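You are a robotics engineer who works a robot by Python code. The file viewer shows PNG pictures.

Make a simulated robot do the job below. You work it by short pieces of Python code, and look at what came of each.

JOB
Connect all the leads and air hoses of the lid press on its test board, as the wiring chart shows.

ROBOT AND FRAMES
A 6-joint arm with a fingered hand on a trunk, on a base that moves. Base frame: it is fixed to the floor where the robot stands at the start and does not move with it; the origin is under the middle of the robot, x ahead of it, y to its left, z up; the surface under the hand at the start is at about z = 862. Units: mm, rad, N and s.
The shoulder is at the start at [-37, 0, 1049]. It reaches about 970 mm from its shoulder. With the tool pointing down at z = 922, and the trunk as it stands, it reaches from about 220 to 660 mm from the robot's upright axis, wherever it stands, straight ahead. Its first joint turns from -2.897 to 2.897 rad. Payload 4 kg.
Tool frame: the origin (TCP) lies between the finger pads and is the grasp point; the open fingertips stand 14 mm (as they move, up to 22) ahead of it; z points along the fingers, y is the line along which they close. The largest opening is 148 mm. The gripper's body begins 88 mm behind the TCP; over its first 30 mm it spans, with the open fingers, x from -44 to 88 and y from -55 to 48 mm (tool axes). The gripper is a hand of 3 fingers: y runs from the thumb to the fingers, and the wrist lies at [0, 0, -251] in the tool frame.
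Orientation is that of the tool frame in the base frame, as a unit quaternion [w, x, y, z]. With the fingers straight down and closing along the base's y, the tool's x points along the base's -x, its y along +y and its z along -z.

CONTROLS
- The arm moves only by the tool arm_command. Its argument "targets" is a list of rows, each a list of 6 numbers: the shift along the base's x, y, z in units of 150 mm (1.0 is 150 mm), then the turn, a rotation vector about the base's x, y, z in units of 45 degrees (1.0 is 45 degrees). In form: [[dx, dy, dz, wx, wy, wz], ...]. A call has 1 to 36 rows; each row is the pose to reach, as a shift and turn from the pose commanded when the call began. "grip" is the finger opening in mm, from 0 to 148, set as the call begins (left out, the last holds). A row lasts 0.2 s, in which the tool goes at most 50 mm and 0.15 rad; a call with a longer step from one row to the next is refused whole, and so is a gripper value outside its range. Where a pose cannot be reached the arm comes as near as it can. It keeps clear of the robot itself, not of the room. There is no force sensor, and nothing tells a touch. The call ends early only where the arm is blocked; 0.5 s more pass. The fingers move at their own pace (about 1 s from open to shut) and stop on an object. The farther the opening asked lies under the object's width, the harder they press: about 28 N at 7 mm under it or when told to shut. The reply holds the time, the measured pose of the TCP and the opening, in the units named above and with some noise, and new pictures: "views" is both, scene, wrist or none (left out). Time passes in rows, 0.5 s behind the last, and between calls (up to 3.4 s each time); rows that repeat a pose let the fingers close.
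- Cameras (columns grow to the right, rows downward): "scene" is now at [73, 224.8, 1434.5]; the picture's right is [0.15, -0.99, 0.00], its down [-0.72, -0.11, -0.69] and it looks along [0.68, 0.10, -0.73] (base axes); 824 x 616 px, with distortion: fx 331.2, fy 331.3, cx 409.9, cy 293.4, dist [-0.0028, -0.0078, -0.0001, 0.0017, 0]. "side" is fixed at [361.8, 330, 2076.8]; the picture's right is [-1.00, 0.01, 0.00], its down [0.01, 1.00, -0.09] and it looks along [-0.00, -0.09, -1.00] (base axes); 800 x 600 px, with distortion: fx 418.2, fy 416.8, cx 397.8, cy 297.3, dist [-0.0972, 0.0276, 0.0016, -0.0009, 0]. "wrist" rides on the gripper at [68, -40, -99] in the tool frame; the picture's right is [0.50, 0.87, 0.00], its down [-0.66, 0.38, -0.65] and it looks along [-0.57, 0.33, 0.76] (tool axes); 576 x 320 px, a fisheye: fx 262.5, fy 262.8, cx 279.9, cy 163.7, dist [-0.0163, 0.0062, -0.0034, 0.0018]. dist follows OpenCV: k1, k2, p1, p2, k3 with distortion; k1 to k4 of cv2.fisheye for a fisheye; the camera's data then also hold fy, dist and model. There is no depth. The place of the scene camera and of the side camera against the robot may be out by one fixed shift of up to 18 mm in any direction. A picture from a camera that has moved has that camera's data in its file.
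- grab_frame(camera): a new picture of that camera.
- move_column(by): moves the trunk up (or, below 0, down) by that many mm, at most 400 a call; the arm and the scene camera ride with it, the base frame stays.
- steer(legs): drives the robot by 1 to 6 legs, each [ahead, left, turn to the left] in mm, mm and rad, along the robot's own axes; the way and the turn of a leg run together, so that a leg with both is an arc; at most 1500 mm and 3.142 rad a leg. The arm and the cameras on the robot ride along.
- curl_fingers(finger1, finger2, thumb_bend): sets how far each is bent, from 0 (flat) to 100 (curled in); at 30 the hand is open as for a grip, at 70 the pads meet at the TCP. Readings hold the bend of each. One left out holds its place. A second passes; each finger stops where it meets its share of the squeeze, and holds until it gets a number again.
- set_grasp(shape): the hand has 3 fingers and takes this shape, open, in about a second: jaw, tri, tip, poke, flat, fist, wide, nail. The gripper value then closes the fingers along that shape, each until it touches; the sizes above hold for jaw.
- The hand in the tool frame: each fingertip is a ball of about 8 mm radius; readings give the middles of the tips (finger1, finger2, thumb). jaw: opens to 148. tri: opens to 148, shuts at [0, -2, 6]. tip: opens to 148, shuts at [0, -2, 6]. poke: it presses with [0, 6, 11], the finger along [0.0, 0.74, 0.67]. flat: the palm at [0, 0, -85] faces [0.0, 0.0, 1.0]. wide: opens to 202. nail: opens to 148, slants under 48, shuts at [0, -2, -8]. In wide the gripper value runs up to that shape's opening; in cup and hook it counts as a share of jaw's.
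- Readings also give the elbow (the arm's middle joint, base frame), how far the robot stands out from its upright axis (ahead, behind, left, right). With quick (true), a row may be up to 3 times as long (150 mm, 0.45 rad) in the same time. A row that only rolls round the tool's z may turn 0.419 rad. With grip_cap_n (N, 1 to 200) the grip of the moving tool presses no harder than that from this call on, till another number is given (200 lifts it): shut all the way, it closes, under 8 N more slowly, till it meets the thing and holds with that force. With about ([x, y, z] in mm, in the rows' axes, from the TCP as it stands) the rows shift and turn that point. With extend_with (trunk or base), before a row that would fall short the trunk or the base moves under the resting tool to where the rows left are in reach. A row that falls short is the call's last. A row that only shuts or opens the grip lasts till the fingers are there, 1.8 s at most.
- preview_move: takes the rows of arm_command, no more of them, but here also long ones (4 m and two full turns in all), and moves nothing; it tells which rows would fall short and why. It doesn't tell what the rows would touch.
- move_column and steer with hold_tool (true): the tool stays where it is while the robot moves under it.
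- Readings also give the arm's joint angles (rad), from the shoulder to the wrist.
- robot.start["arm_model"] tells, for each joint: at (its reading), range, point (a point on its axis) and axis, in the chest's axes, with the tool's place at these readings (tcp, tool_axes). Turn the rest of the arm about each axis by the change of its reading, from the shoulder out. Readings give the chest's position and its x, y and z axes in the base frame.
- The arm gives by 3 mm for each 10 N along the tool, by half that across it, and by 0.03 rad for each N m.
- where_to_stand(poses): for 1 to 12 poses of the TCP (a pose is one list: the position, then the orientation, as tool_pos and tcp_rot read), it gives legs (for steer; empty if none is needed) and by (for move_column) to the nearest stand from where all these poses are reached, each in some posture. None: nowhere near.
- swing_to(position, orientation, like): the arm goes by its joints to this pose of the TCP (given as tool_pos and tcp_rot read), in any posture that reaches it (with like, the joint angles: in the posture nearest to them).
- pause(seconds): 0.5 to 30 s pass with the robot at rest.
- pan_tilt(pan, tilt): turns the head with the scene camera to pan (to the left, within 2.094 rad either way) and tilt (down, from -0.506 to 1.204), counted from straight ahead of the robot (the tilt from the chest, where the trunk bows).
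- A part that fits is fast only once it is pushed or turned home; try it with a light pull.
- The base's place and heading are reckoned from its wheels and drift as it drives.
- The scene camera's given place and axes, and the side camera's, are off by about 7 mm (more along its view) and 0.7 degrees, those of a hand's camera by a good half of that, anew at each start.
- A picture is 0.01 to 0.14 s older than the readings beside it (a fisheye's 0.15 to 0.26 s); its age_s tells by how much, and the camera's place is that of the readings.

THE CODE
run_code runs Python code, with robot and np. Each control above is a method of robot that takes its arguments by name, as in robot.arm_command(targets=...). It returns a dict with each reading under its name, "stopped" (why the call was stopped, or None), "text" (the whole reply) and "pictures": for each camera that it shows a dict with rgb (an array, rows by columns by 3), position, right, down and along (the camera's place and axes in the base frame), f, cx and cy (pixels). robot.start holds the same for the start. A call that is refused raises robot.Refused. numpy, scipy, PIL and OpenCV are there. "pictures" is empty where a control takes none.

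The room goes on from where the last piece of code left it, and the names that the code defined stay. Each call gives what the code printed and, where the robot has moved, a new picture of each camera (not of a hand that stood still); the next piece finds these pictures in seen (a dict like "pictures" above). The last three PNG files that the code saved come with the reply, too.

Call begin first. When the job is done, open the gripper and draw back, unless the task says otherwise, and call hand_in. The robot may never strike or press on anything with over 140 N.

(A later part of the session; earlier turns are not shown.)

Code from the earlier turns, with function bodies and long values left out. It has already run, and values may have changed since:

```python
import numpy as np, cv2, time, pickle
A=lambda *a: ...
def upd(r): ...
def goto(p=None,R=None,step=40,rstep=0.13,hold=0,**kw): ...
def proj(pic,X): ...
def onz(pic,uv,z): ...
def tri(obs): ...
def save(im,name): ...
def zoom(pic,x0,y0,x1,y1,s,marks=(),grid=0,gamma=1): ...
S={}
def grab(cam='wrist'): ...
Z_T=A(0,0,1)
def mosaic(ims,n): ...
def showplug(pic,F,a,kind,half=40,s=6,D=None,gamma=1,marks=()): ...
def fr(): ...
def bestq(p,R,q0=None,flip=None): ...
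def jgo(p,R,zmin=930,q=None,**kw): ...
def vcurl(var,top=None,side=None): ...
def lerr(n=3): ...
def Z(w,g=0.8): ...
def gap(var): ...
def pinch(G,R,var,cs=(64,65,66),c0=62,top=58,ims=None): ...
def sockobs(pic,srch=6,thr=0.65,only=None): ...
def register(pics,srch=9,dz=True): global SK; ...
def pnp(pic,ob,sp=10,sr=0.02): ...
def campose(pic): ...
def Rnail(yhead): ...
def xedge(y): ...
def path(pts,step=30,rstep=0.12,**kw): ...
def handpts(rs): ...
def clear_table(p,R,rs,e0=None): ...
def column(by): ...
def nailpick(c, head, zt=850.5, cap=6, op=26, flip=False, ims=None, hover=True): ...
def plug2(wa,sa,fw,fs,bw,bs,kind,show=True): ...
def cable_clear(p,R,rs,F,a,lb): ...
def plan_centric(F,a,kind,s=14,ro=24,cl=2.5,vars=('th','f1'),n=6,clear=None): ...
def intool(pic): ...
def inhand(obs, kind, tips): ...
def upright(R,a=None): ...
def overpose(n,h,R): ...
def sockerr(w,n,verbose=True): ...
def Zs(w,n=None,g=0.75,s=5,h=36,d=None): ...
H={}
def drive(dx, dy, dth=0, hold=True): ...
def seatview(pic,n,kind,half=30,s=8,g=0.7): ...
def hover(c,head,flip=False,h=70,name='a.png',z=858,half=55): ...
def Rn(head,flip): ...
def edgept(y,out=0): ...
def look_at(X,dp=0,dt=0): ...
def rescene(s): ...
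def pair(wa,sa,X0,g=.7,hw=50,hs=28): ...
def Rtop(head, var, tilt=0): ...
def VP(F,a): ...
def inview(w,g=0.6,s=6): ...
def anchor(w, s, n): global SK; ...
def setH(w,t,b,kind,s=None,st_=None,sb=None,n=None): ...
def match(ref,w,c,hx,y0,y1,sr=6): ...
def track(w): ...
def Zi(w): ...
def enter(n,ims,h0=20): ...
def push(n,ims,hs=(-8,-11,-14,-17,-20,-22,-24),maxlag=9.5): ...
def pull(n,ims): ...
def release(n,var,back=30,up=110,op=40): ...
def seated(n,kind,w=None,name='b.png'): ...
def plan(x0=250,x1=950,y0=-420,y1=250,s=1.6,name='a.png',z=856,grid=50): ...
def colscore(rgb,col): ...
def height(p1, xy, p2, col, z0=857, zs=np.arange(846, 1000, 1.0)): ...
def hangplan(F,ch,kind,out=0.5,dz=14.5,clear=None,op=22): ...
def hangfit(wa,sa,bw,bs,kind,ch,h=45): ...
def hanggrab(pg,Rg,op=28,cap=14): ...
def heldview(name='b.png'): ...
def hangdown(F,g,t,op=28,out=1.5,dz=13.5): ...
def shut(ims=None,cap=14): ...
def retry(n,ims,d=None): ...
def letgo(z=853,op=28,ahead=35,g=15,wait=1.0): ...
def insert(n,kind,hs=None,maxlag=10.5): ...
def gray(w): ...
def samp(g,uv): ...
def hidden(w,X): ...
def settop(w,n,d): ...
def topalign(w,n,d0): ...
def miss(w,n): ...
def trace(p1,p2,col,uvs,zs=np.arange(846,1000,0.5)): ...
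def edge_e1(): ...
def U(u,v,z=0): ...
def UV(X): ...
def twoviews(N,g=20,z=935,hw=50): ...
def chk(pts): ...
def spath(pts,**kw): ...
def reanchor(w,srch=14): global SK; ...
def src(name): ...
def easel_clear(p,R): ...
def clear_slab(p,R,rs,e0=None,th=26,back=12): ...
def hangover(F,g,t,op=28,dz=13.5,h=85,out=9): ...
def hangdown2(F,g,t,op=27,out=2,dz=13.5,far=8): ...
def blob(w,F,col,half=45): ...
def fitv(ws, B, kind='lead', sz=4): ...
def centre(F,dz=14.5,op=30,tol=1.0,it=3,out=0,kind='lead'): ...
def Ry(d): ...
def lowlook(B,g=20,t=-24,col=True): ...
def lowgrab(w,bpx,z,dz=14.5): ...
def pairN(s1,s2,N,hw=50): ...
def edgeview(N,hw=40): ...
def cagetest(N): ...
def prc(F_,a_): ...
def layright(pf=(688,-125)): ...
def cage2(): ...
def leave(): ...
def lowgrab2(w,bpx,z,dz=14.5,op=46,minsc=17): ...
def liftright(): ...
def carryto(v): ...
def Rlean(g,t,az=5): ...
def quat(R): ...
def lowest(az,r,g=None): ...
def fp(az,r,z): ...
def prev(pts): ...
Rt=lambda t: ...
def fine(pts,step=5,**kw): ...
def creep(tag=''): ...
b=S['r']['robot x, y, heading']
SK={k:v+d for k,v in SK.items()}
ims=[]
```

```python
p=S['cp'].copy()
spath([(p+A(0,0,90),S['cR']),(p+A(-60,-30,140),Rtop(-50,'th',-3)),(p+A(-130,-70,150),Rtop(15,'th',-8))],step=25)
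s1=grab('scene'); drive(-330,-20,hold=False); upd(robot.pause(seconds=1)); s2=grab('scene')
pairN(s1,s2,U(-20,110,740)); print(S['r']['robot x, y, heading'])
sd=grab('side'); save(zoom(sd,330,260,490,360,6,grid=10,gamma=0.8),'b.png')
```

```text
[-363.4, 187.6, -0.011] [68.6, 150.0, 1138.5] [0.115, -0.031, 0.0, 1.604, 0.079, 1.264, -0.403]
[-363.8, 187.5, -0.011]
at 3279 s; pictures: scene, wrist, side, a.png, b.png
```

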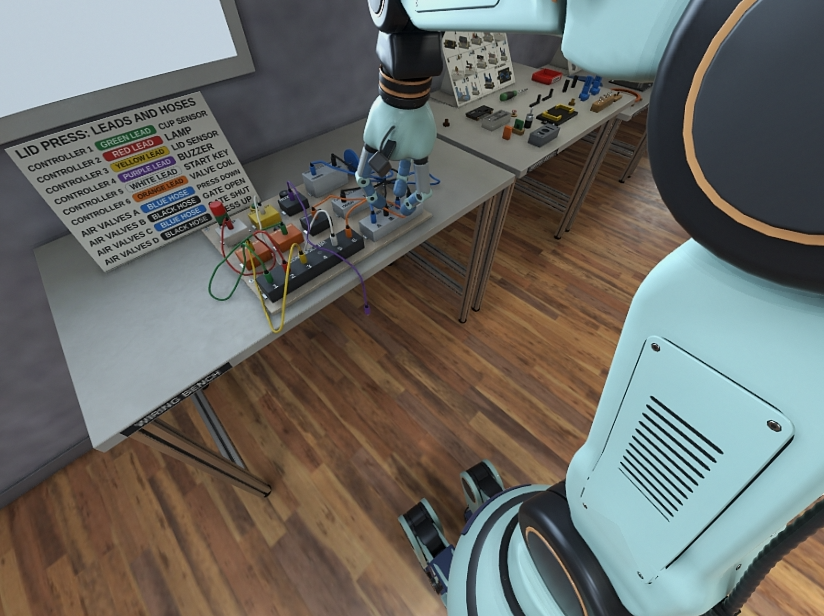

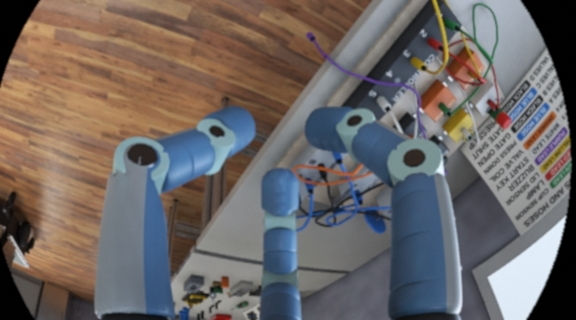

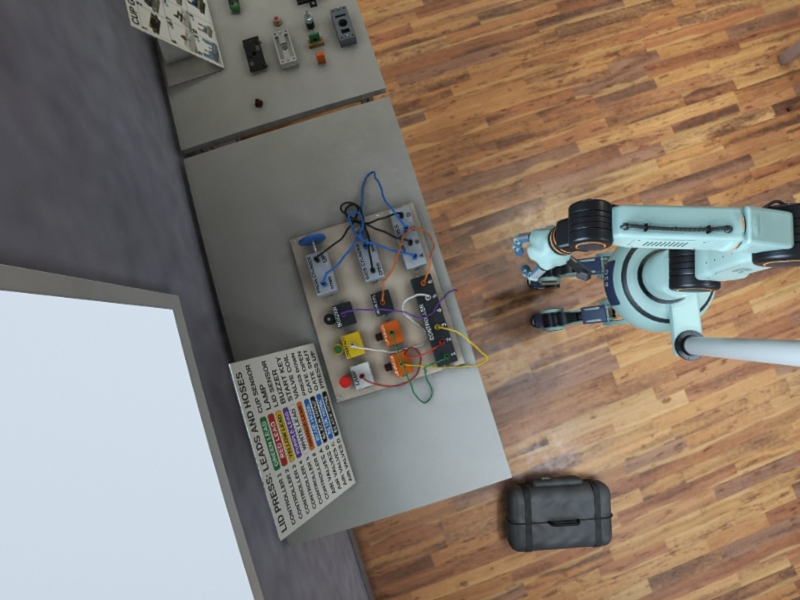

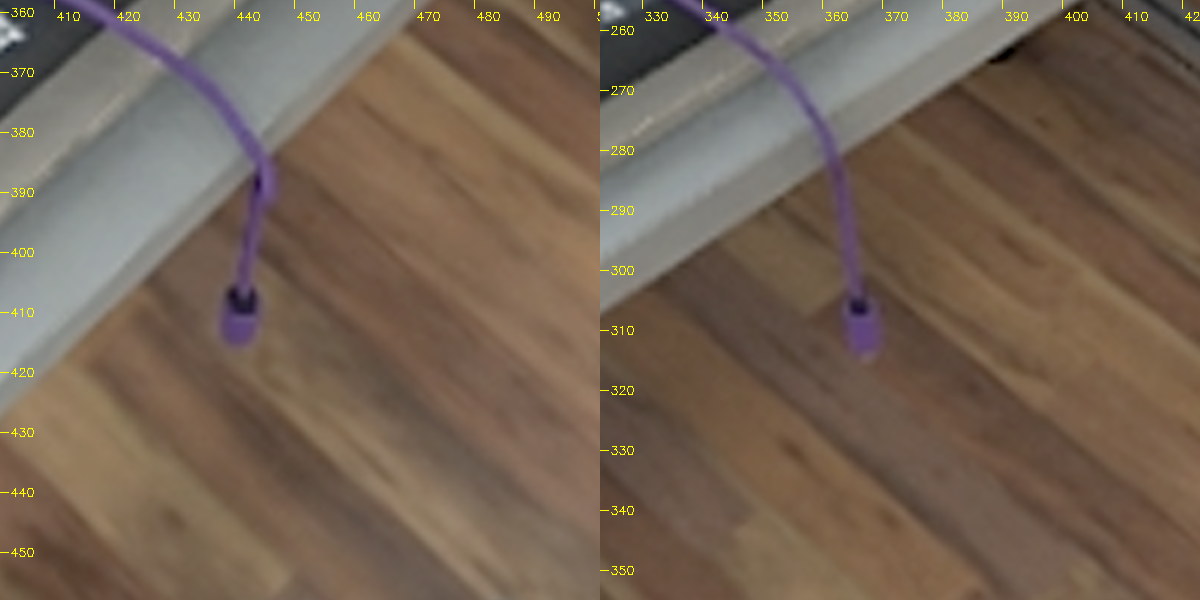

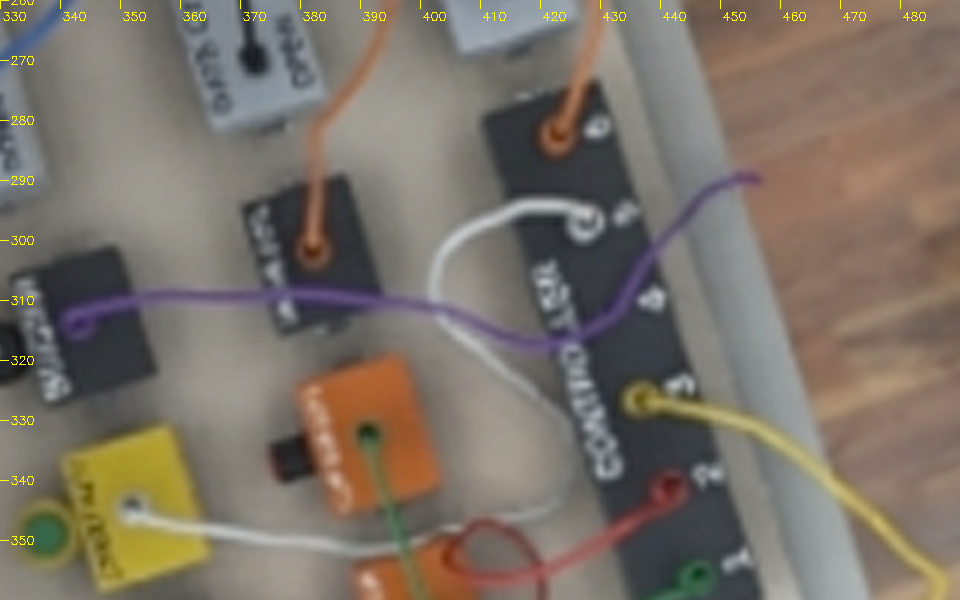

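```python
r=tri([(s1,(441.2,408.7)),(s2,(366.2,307))]); print(r); B=r[0]; print(UV(B))
for n in ['lowlook','lowgrab2','shut','enter','push','pull','retry','release','seated','heldview','setH','drive','Rtop']:
    try: print(src(n))
    except Exception as e: print(n,e)
```

```text
(array([201.16, 188.44, 728.74]), array([0.22, 0.22]))
[ -2.1 122.3 728.7]
None
None
('/workdir/runs/start0/lib16.py', "def shut(ims=None,cap=14):\n    ims=ims or []\n    goto(grip=0,grip_cap_n=5,hold=5); ims.append(Z(grab(),0.6)); fr()\n    goto(grip=0,grip_cap_n=cap,hold=3); ims.append(Z(grab(),0.6)); fr(); save(mosaic(ims,min(len(ims),5) if len(ims)!=5 else 3),'b.png')\n    T=A(S['r']['fingertips']); return (T*DIRS).sum(1).mean()\n\n")
('/workdir/runs/start0/lib13.py', "def enter(n,ims,h0=20):\n    Ri=upright(S['cR']); safego(overpose(n,max(h0,(S['cp']+S['cR']@H['T']-SK[n])[2]),Ri),Ri,step=15); safego(overpose(n,h0,Ri),Ri,step=15,hold=2)\n    w=grab(); ims.append(Zi(w))\n    if track(w)>5: print('plug moved in hand'); return False\n    for h in (11,5):\n        m=miss(w,n); print('miss',m)\n        if m is None or np.hypot(*m[:2])>9: return False\n        R2=upright(S['cR']); tip=S['cp']+S['cR']@H['T']+A(m[0],m[1],m[2]+h)\n        goto(tip-R2@H['T'],R2,step=5,hold=2); w=grab(); ims.append(Zi(w))\n        if h==11: track(w)\n    m=miss(w,n); print('miss',m)\n    if m is None or np.hypot(*m[:2])>3: return False\n    k=0.7 if np.hypot(*m[:2])>0.8 else 0\n    H['z0']=S['cp'][2]+m[2]; H['e0']=(S['p']-S['cp'])[2]; H['xy']=S['cp'][:2]+k*m[:2]\n    goto([*H['xy'],H['z0']+2.5],step=3); goto([*H['xy'],H['z0']-2],step=2,hold=1); ims.append(Zi(grab()))\n    goto([*H['xy'],H['z0']-5],step=2,hold=2); w=grab(); ims.append(Zi(w)); m=miss(w,n); db,sb=match(H['ref'],w,H['b'],13,-14,4)\n    print('at -5: miss',m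,'lag %.1f'%((S['p']-S['cp'])[2]-H['e0']),'back moved',db,round(sb,2))\n    return m is not None and m[2]>3.0 and np.abs(db).max()<5\n")
('/workdir/runs/start0/lib13.py', "def push(n,ims,hs=(-8,-11,-14,-17,-20,-22,-24),maxlag=9.5):\n    for h in hs:\n        goto([*H['xy'],H['z0']+h],step=2,hold=1); w=grab(); m=miss(w,n); lag=(S['p']-S['cp'])[2]-H['e0']; db,sb=match(H['ref'],w,H['b'],13,-14,4,8)\n        dep=np.nan if m is None else m[2]\n        print(h,'lag %.1f'%lag,'hand depth %.1f'%dep,'slip',db,round(sb,2))\n        if -h-dep>maxlag or lag>maxlag+1.5 or db[1]>7: break\n    ims.append(Zi(w)); H['zs']=H['z0']-(dep if dep==dep else 13)\n")
('/workdir/runs/start0/lib13.py', "def pull(n,ims):\n    for dz in (0.5,3.0,0.5):\n        goto([*H['xy'],H['zs']+dz],step=3,hold=2); w=grab(); m=miss(w,n); print('pull',dz,'lag %.1f'%((S['p']-S['cp'])[2]-H['e0']),'hand depth',None if m is None else round(m[2],1))\n    ims.append(Zi(w))\n")
('/workdir/runs/start0/lib16.py', "def retry(n,ims,d=None):\n    if d is None: d=miss(grab(),n)[:2]\n    goto([*H['xy'],H['z0']+2.5],step=3,hold=1); H['xy']=H['xy']+A(d)\n    goto([*H['xy'],H['z0']+2.5],hold=1); w=grab(); ims.append(Zi(w)); print('miss',miss(w,n))\n    goto([*H['xy'],H['z0']-2],step=2,hold=1); ims.append(Zi(grab()))\n    goto([*H['xy'],H['z0']-5.5],step=2,hold=2); w=grab(); ims.append(Zi(w)); m=miss(w,n); db,sb=match(H['ref'],w,H['b'],13,-14,4)\n    print('at -5: miss',m,'lag %.1f'%((S['p']-S['cp'])[2]-H['e0']),'back moved',db,round(sb,2))\n    return m is not None and m[2]>2.8 and np.abs(db).max()<5\n\n")
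('/workdir/runs/start0/lib14.py', "def release(n,var,back=30,up=110,op=40):\n    FILLED.add(n); goto(grip=op,hold=4); R=S['cR']; d=R@WV[var]; d=unit(d*A(1,1,0)); p=S['cp'].copy()\n    path([(p+A(0,0,24),R),(p+A(0,0,45)+d*back*0.6,R),(p+A(0,0,up*0.7)+d*back,R),(p+A(0,0,up)+d*back,R)],step=15)\n")
('/workdir/runs/start0/lib14.py', "def seated(n,kind,w=None,name='b.png'):\n    w=w or grab(); d=sockerr(w,n,False); w=dict(w)\n    if d is not None: w['tp']=w['tp']-d\n    s=rescene(grab('scene'))\n    D=DIM[kind]\n    def pr(F,a): return np.r_[(F-SK[n])[:2]/0.3,(a+UP)/0.02]\n    F,a,_=fitplug([w],SK[n],-UP,kind,prior=pr,srch=(3,2,1.5)); print(n,'front face above the top: %.1f mm'%(F[2]-SK[n][2]))\n    save(np.hstack([seatview(w,n,kind),seatview(s,n,kind,15,16)]),name)\n")
('/workdir/runs/start0/lib16.py', "def heldview(name='b.png'):\n    w=grab(); s=grab('scene'); c=proj(rescene(dict(s)),S['p']+S['R']@A(0,0,22))[0]\n    save(np.hstack([inview(w),zoom(s,int(c[0])-25,int(c[1])-30,int(c[0])+25,int(c[1])+30,11,grid=10,gamma=0.7)]),name); return w,s\n\n")
('/workdir/runs/start0/lib13.py', "def setH(w,t,b,kind,s=None,st_=None,sb=None,n=None):\n    if s is not None: wi,si=anchor(w,s,n); obs=[(wi,t,b),(si,st_,sb)]\n    else: wi=intool(w); obs=[(wi,t,b)]\n    inhand(obs,kind,w['tips']); H['ref']=w; H['t']=A(t); H['b']=A(b)\n    D=DIM[kind]; H['Tb0']=H['T']-H['a']*D['rp']; H['B0']=H['Tb0']-H['a']*(D['lb']+D['lp']-D['rp'])\n")
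None
None
at 3279 s; pictures: none, as the robot has not moved
```

```python
import inspect
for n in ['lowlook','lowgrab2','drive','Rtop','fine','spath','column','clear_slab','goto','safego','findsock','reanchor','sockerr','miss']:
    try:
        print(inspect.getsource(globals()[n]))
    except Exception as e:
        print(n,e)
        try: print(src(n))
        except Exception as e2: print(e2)
```

```text
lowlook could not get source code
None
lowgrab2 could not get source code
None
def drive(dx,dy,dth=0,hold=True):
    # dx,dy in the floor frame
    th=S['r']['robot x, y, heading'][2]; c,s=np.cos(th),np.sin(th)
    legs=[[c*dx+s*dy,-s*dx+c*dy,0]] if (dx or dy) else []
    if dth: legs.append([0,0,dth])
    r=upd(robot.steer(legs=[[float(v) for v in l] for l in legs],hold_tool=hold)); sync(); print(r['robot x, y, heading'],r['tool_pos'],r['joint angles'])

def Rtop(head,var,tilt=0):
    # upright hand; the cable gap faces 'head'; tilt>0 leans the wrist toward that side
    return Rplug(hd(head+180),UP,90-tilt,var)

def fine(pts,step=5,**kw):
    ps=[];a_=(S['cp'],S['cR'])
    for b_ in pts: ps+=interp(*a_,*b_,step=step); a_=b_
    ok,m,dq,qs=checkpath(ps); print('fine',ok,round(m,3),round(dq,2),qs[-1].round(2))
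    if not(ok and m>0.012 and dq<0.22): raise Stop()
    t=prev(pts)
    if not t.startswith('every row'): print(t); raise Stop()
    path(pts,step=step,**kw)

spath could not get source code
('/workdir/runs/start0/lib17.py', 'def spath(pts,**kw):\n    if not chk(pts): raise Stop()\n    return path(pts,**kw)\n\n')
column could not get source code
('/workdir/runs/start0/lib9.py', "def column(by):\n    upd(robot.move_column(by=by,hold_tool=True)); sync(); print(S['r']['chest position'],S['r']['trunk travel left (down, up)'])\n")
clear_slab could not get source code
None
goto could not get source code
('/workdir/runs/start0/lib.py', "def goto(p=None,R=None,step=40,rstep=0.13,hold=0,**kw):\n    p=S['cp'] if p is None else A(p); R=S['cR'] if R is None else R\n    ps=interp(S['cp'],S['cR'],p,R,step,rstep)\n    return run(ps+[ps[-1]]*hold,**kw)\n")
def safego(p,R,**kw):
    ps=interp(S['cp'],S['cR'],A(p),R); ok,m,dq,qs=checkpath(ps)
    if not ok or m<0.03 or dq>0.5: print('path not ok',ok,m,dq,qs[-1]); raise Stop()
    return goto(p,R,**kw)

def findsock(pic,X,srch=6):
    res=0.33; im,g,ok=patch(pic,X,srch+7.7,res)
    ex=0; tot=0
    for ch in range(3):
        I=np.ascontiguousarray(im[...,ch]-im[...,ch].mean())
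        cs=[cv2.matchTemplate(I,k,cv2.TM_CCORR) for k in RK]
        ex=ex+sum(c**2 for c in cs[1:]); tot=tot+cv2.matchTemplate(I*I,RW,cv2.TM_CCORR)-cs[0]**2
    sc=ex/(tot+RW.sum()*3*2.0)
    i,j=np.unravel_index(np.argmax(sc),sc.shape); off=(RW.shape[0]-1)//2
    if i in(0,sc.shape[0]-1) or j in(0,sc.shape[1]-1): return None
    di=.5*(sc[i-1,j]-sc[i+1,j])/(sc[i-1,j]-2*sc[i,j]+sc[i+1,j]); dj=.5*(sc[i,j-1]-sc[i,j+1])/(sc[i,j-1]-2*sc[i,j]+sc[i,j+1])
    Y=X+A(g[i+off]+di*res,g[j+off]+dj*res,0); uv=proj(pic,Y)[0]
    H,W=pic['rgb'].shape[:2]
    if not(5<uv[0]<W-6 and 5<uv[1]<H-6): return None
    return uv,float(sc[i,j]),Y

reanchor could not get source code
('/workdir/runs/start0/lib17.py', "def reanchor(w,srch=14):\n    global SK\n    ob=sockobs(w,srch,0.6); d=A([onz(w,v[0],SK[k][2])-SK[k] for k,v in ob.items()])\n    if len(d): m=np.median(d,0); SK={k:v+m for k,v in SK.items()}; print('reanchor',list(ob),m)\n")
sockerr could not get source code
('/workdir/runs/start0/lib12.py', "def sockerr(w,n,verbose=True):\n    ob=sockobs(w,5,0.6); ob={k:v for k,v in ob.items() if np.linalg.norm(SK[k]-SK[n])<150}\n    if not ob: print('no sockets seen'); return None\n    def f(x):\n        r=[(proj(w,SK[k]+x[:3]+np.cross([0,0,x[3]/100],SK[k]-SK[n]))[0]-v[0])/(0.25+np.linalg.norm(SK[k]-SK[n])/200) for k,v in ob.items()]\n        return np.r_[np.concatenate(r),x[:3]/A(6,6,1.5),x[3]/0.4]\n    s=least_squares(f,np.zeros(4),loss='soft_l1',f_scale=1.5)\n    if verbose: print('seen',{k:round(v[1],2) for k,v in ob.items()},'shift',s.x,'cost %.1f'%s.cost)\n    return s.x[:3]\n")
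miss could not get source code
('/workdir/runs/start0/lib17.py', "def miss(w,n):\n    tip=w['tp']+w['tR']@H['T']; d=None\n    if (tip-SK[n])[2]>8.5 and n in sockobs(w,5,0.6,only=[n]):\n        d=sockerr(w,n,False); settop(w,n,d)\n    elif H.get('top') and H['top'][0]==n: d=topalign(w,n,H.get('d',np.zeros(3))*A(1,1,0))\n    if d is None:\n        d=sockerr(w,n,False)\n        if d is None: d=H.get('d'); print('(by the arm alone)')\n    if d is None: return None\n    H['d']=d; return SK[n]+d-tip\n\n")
at 3279 s; pictures: none, as the robot has not moved
```

```python
import glob, os
fs=sorted(glob.glob('/workdir/runs/start0/lib*.py'),key=os.path.getmtime)
drive(-100,0,hold=False)
print(S['r']['robot x, y, heading'])
Rg=Rtop(15,'th',-28); F=B-A(0,0,25); pg=F+A(0,0,14.5)-Rg@(6*Z_T)
for t in (-22,-26,-30,-34,-38):
    Rg=Rtop(15,'th',t); pg=F+A(0,0,14.5)-Rg@(6*Z_T); print(t,clear_slab(pg,Rg,[21]*3,back=200),clear_slab(pg,Rg,[30]*3,back=200))
s3=grab('scene'); c=proj(s3,B)[0]; print(c)
save(zoom(s3,int(c[0])-60,int(c[1])-80,int(c[0])+60,int(c[1])+40,7,grid=10,gamma=0.7,marks=[c]),'a.png')
```

```text
[-462.9, 188.3, -0.011] [-28.7, 149.8, 1137.4] [0.115, -0.031, 0.0, 1.606, 0.079, 1.264, -0.403]
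[-462.9, 188.3, -0.011]
-22 9.117838258095532 9.117838258095532
-26 16.596678787356893 16.596678787356893
-30 23.23879045224249 22.920233495553454
-34 29.082752187904802 28.78759708099907
-38 34.56530721359377 33.931025527229686
[351.22 283.44]
at 3280 s; pictures: scene, wrist, side, a.png
```

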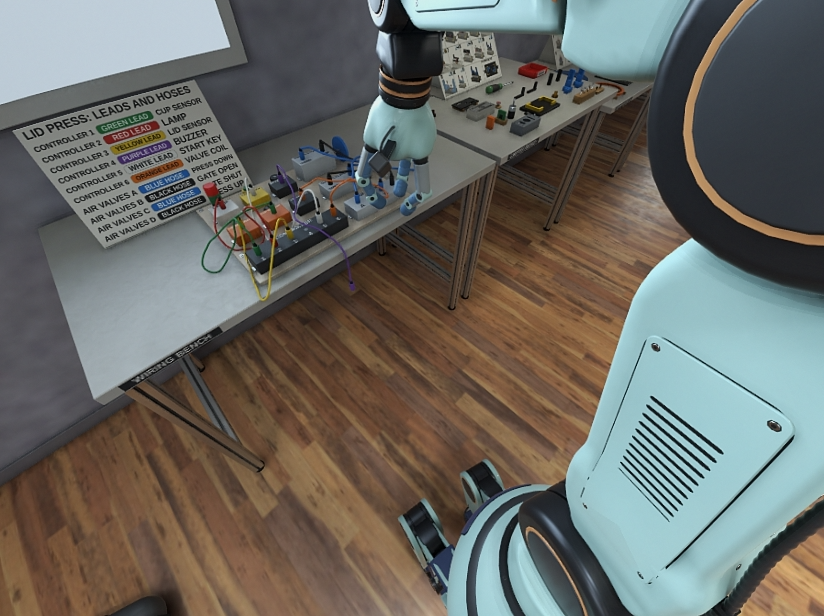

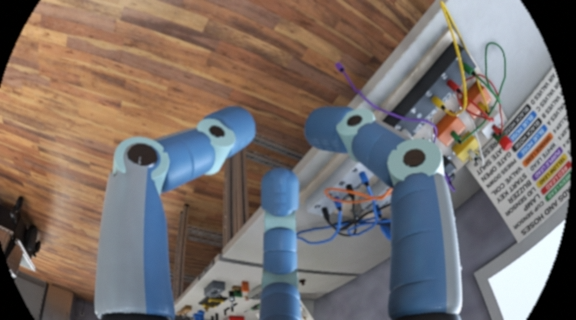

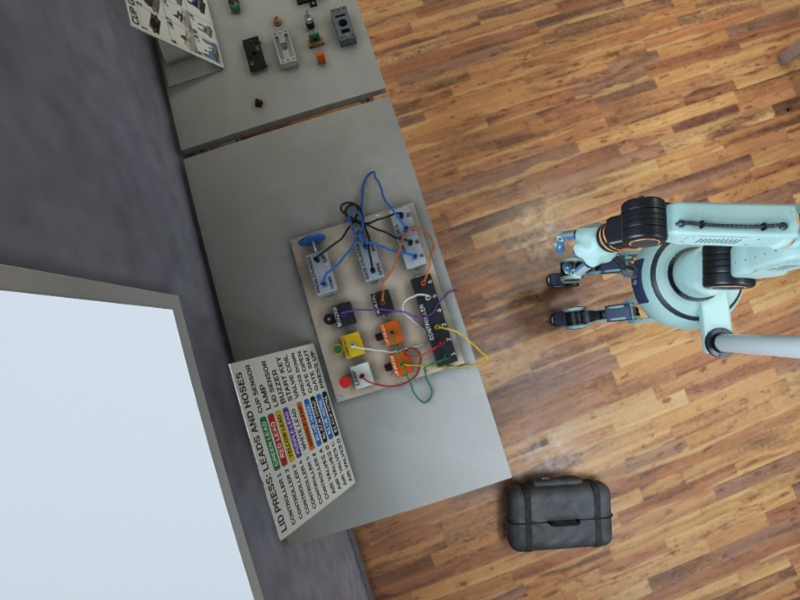

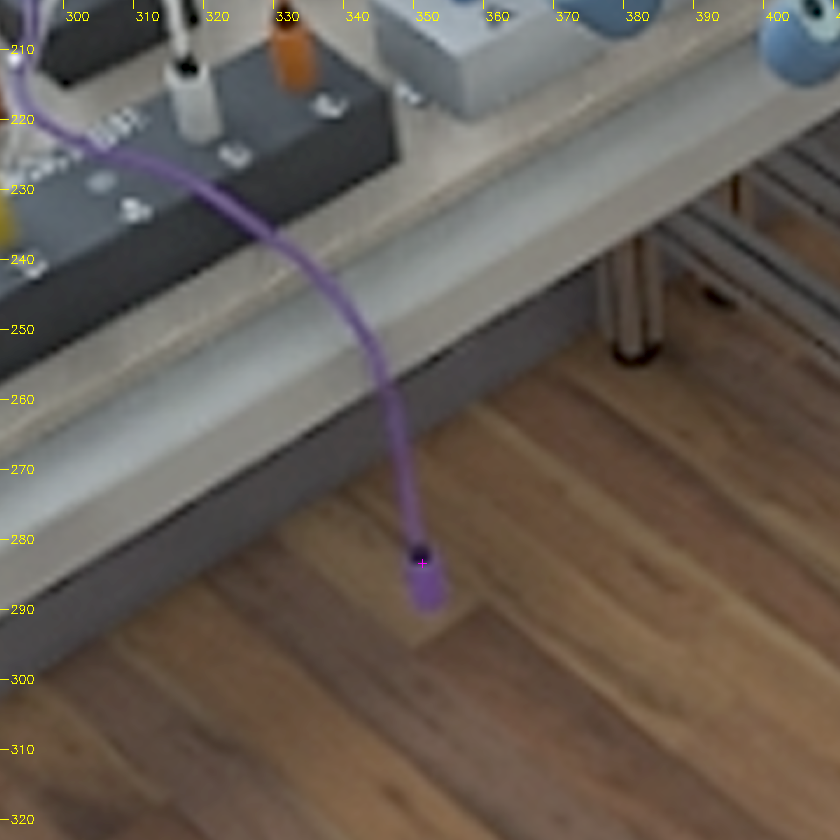

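```python
w=lowlook(B,g=15,t=-28); print(S['r']['joint angles'],S['p'])
```

```text
uv [ -2.1 122.3 728.7] clear 20.3
[-527.2, 187.5, 990.9] [-132.0, 185.0]
[array([ 0.04,  0.73,  1.47,  0.53,  0.3 , -0.79]), array([ 0.08,  0.59,  1.7 ,  0.76,  0.25, -1.05])]
[0.077, 0.585, 0.0, 1.703, 0.763, 0.25, -1.052] [145.9 173.2 749.4]
at 3287 s; pictures: scene, wrist, side, a.png
```

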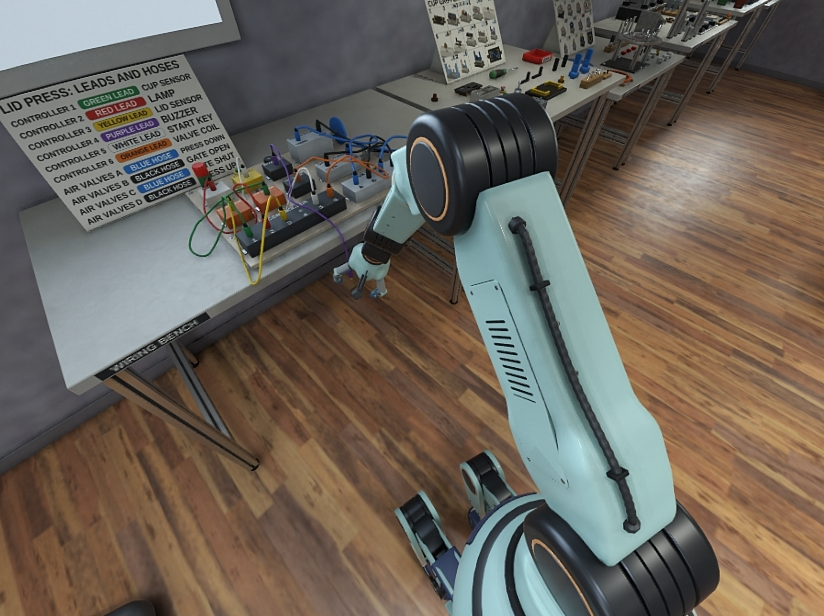

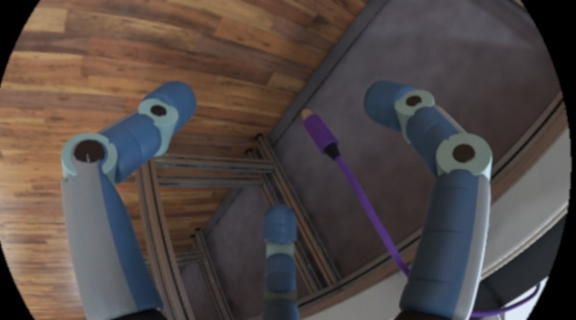

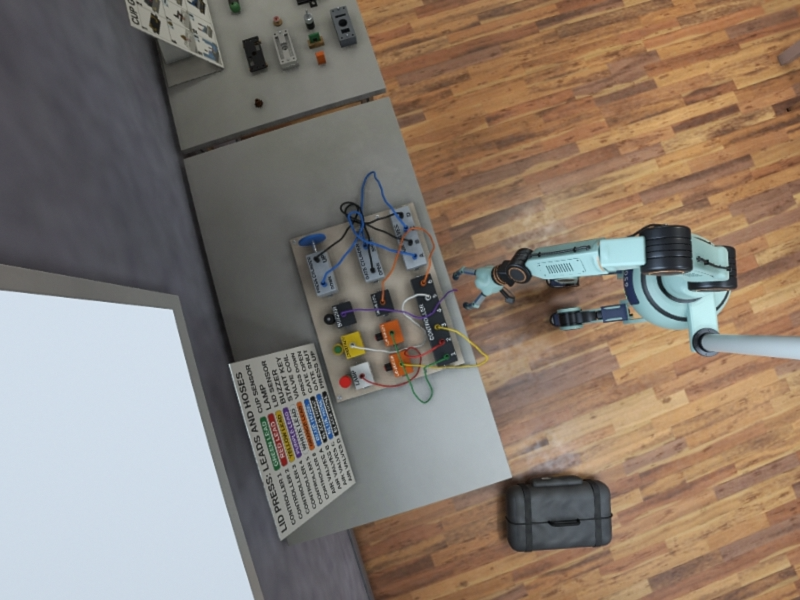

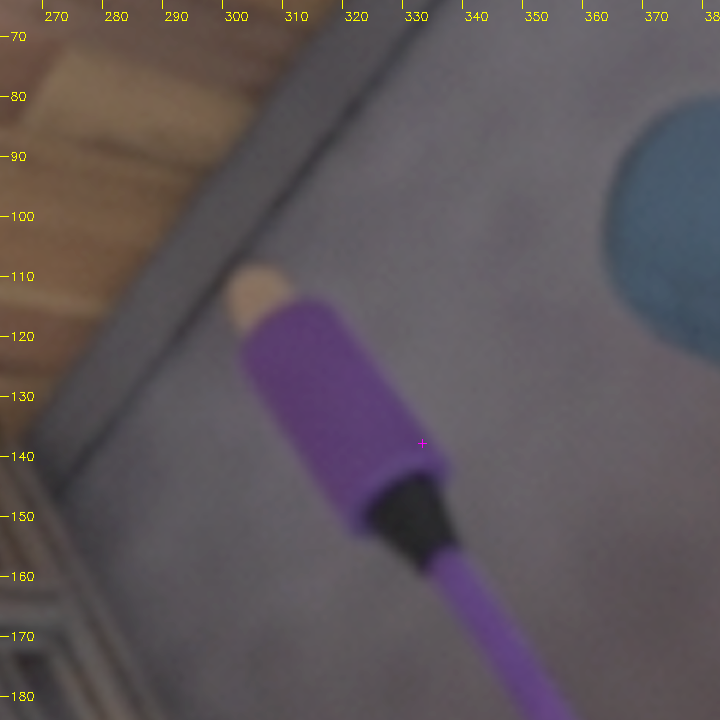

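```python
ims=[]
for z in (717,723,729,735,741):
    F,a,sc=fitv([w],onz(w,(329.5,147.5),z)); print(z,F,a,round(sc,1),UV(F)); ims.append(showplug(w,F,a,'lead',half=40,s=3.5,gamma=0.7))
save(np.hstack(ims),'a.png')
print(tri([(w,(329.5,147.5)),(s3,(351.3,283.3))]), tri([(w,(329.5,147.5)),(rescene(dict(s3)),(351.3,283.3))]))
```

```text
717 [201.53 182.4  705.79] [-0.03  0.   -1.  ] 23.6 [ -3.5 116.4 705.8]
723 [216.28 179.16 693.46] [ 0. -0. -1.] 18.5 [  9.7 109.  693.5]
729 [201.26 182.48 706.  ] [-0.02  0.   -1.  ] 23.6 [ -3.7 116.5 706. ]
735 [201.43 182.44 705.95] [-0.02 -0.   -1.  ] 23.7 [ -3.6 116.4 705.9]
741 [200.98 182.56 706.24] [-0.02 -0.   -1.  ] 23.7 [ -4.  116.7 706.2]
(array([195.15, 186.88, 735.6 ]), array([2.87, 2.87])) (array([195.15, 186.88, 735.6 ]), array([2.87, 2.87]))
at 3287 s; pictures: a.png
```

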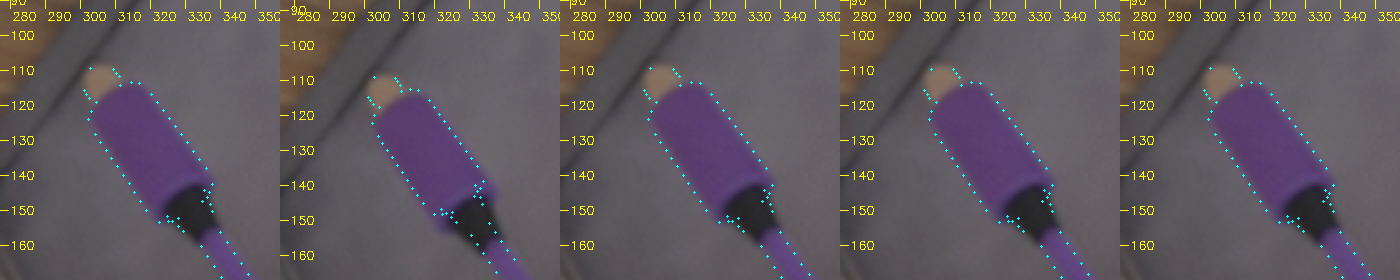

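```python
F=lowgrab2(w,(329.5,147.5),731,minsc=15)
```

```text
[201.57 182.39 705.88] 24 [ -3.5 116.3 705.9]
clear 19.8
30 [200.93 181.67 706.1 ] 28 tool [ 1.09 26.51 19.93]
12 [199.64 182.91 706.9 ] 23 tool [ 1.63 10.76 10.16]
4 [199.81 181.31 706.23] 27 tool [0.07 3.35 7.2 ]
0 [197.64 183.61 707.33] 25 tool [ 1.38 -0.72  3.76]
0 [197.65 183.64 708.35] 25 tool [-0.11 -0.46  6.39]
r [13.62 14.52 11.1 ] z [6.2 4.8 4.5] bend [67.0, 67.0, 67.0] world z [725.68 727.61 719.4 ]
r [13.15 13.53 10.8 ] z [5.4 5.1 5.4] bend [68.0, 67.0, 68.0] world z [726.68 727.39 718.75]
r 12.492600000000001
at 3299 s; pictures: scene, wrist, side, a.png, b.png
```

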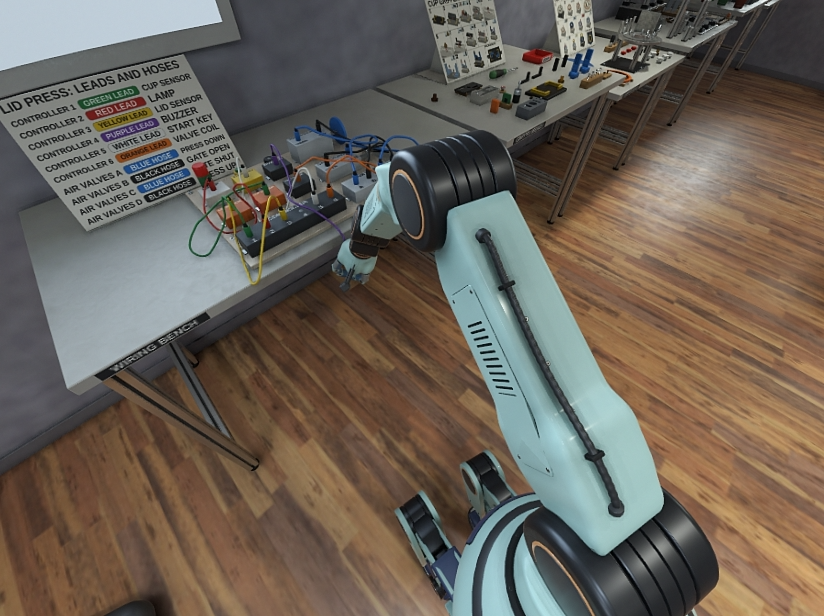

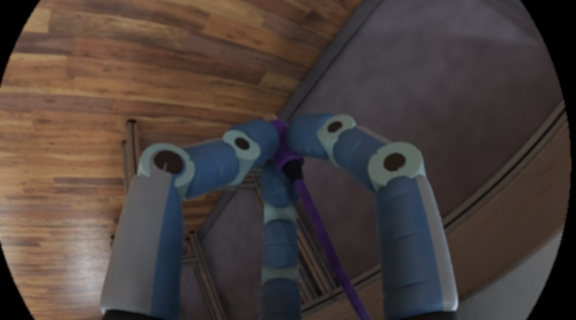

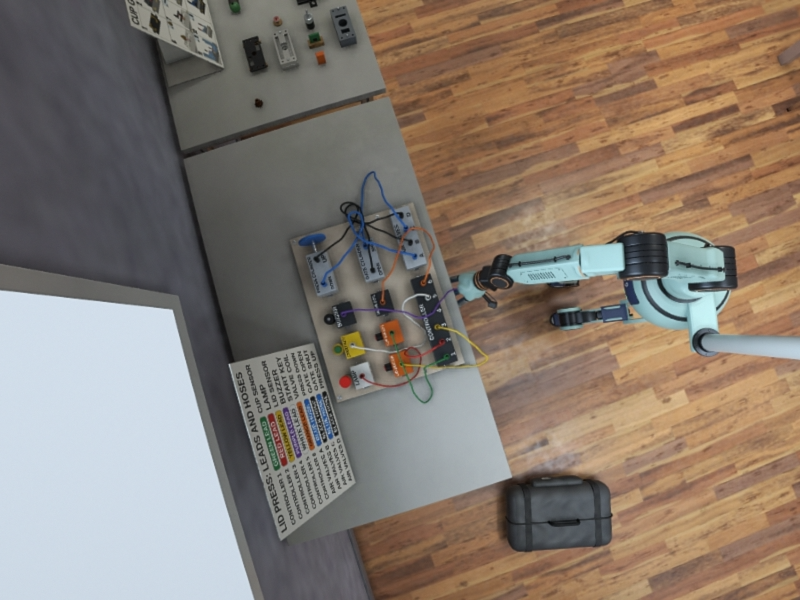

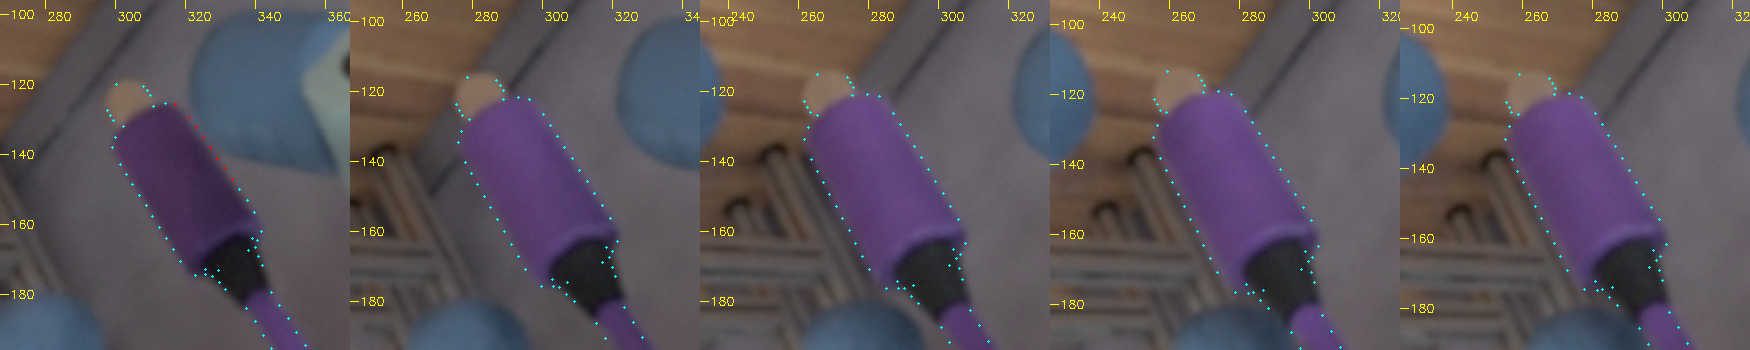

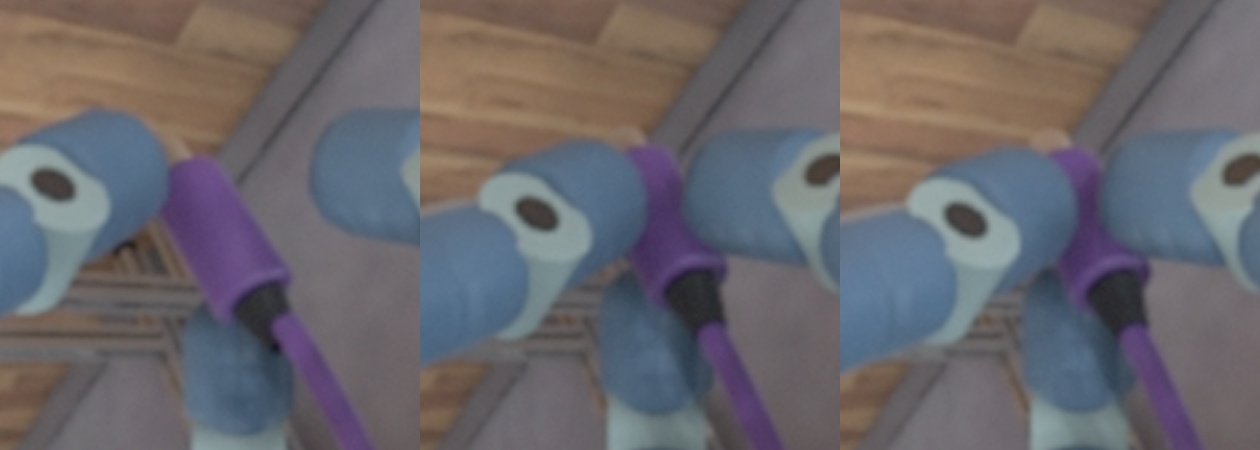

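```python
goto(grip=0,grip_cap_n=7,hold=2)
w_ref=grab(); ims=[]
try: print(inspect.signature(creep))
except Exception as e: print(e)
creep('start')
v0=UV(S['p'])[1]; R=S['cR'].copy()
fine([(U(-40,v0,760),R)],step=10); creep('1')
fine([(U(-75,v0+5,830),Rtop(15,'th',-22)),(U(-90,v0+10,900),Rtop(15,'th',-18))],step=14); goto(hold=1); creep('2')
save(np.hstack(ims),'a.png')
```

```text
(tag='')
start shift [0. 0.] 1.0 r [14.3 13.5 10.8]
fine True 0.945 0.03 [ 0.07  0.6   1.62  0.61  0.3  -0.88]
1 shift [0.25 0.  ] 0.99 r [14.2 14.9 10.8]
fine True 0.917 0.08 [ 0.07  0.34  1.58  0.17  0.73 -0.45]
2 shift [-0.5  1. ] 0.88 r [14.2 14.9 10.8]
at 3305 s; pictures: scene, wrist, side, a.png
```

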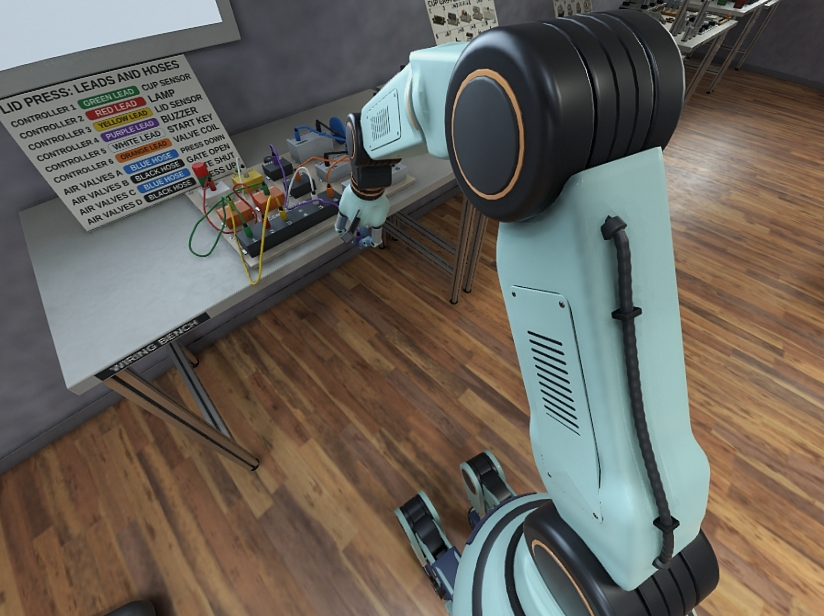

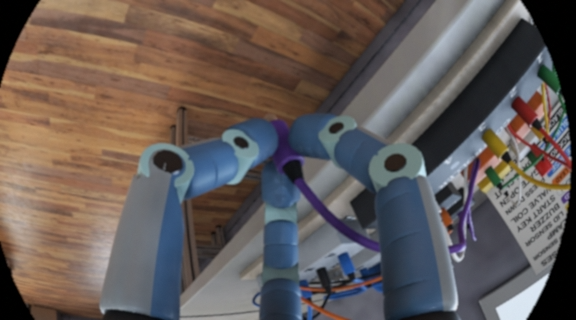

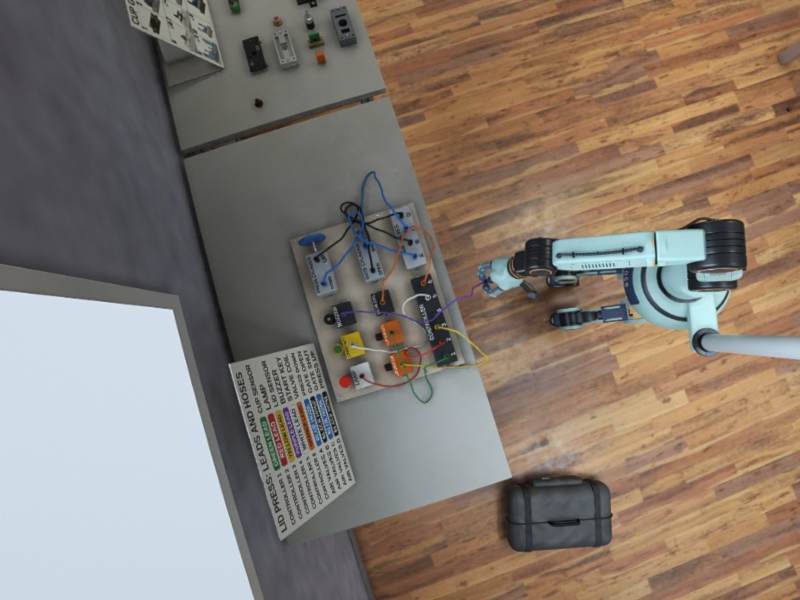

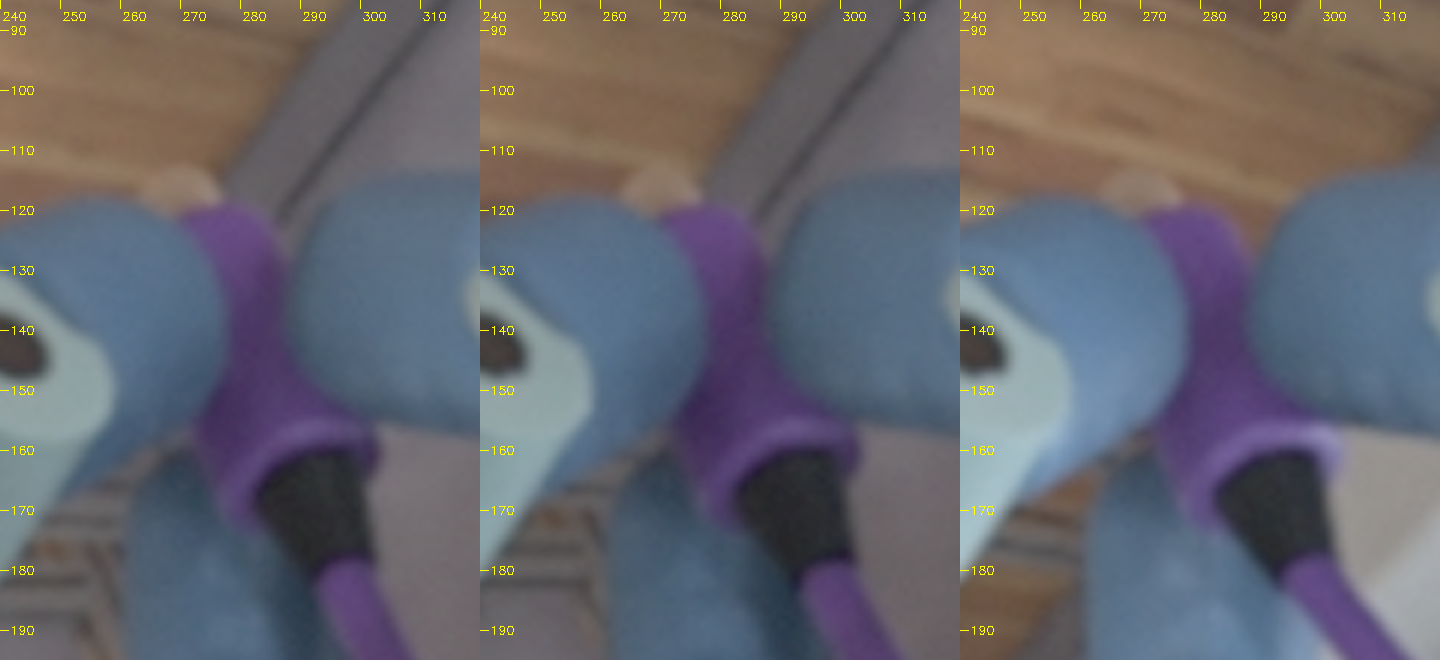

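```python
column(S['r']['trunk travel left (down, up)'][1]-118)
ims=[];creep('3')
w=grab(); setH(w,(269.5,120),(290.5,166),'lead'); print(H['T'],H['a'],np.degrees(np.arccos(H['a'][2])))
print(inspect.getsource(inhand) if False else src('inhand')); print(src('upright')); print(src('overpose'))
print(SK['C4'],UV(SK['C4']),UV(SK['BUZZ']),UV(SK['C3']),UV(SK['C5']))
```

```text
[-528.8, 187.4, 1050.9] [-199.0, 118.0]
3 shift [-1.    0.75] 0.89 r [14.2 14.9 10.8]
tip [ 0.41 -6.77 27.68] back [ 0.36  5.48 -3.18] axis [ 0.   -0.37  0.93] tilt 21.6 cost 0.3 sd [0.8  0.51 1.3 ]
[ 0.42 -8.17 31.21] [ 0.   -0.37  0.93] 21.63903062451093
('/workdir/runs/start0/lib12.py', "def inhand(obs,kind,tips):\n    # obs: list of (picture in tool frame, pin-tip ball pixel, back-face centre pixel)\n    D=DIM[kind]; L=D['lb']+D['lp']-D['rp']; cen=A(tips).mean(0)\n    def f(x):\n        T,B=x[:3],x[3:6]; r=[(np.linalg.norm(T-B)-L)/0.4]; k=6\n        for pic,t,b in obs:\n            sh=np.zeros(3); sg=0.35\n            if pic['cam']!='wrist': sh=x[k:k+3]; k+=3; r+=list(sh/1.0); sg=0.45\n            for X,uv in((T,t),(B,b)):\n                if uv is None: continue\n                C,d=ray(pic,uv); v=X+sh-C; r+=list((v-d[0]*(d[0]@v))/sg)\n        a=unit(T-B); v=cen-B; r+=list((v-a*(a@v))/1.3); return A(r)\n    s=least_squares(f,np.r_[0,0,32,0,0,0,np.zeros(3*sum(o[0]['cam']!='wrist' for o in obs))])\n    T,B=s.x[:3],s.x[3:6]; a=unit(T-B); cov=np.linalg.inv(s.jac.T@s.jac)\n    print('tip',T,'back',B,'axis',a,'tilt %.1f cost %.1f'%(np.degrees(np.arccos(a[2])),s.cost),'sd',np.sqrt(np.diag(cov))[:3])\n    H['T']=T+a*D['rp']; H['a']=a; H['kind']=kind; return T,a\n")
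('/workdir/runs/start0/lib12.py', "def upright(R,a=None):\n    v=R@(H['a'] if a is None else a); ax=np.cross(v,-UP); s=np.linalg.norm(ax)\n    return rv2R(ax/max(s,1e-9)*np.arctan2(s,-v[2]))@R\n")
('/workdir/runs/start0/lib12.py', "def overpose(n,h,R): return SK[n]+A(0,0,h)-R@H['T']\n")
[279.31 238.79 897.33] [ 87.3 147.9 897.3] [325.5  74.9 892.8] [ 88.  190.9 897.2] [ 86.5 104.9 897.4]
at 3307 s; pictures: scene, wrist, side
```

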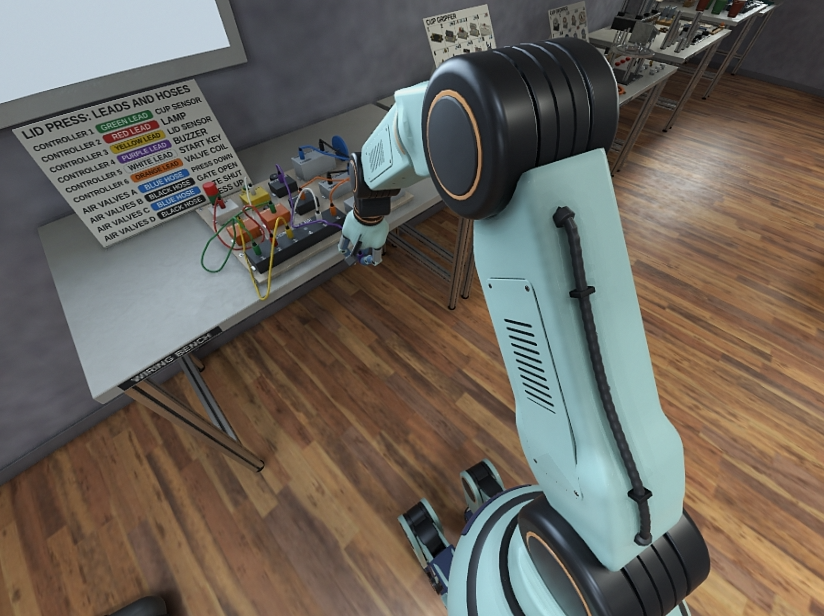

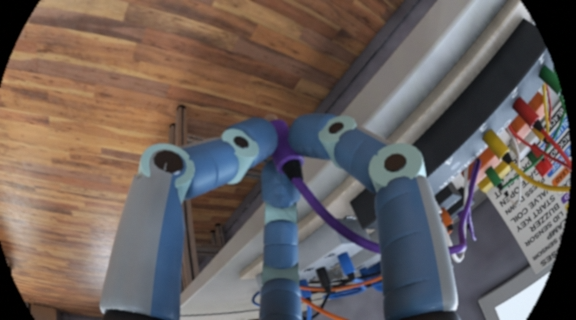

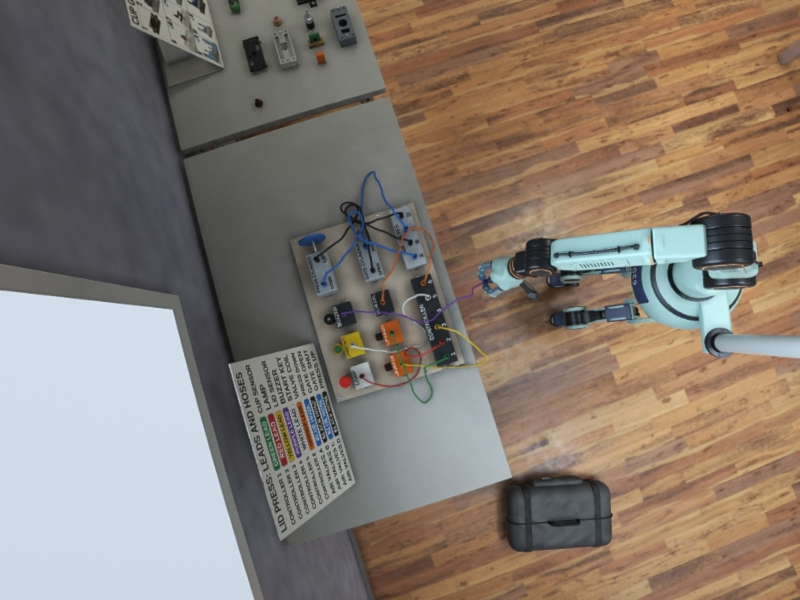

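```python
R=Rtop(15,'th',-20); ims=[]
spath([(U(-80,128,980),R),(U(-30,125,1060),R),(U(40,125,1130),R)],step=14); creep('4')
b=S['r']['robot x, y, heading']; drive(-230-b[0],200-b[1]); creep('5')
save(np.hstack(ims),'a.png')
```

```text
path not ok False -9 9 [ 0.    0.85  0.18  0.09  1.6  -0.25]
Traceback (most recent call last):
  File "code425", line 2, in <module>
    spath([(U(-80,128,980),R),(U(-30,125,1060),R),(U(40,125,1130),R)],step=14); creep('4')
    ~~~~~^^^^^^^^^^^^^^^^^^^^^^^^^^^^^^^^^^^^^^^^^^^^^^^^^^^^^^^^^^^^^^^^^^^^^
Stop
at 3307 s; pictures: none, as the robot has not moved
```

```python
R=Rtop(15,'th',-20); ims=[]
spath([(U(-80,128,990),R)],step=14); creep('4')
b=S['r']['robot x, y, heading']; drive(-260-b[0],200-b[1]); creep('5')
spath([(U(-30,125,1060),R),(U(40,125,1130),R)],step=14); goto(hold=1); creep('6')
save(np.hstack(ims),'a.png')
```

```text
4 shift [-1.  1.] 0.87 r [14.2 14.9 10.8]
[-252.9, 195.3, -0.014] [127.1, 169.4, 991.9] [0.162, -0.147, 0.0, 2.225, 0.318, 0.588, -0.665]
5 shift [-1.5  1. ] 0.87 r [14.2 14.9 10.8]
6 shift [-2.75  1.25] 0.81 r [12.3 14.9 10.8]
at 3318 s; pictures: scene, wrist, side, a.png
```

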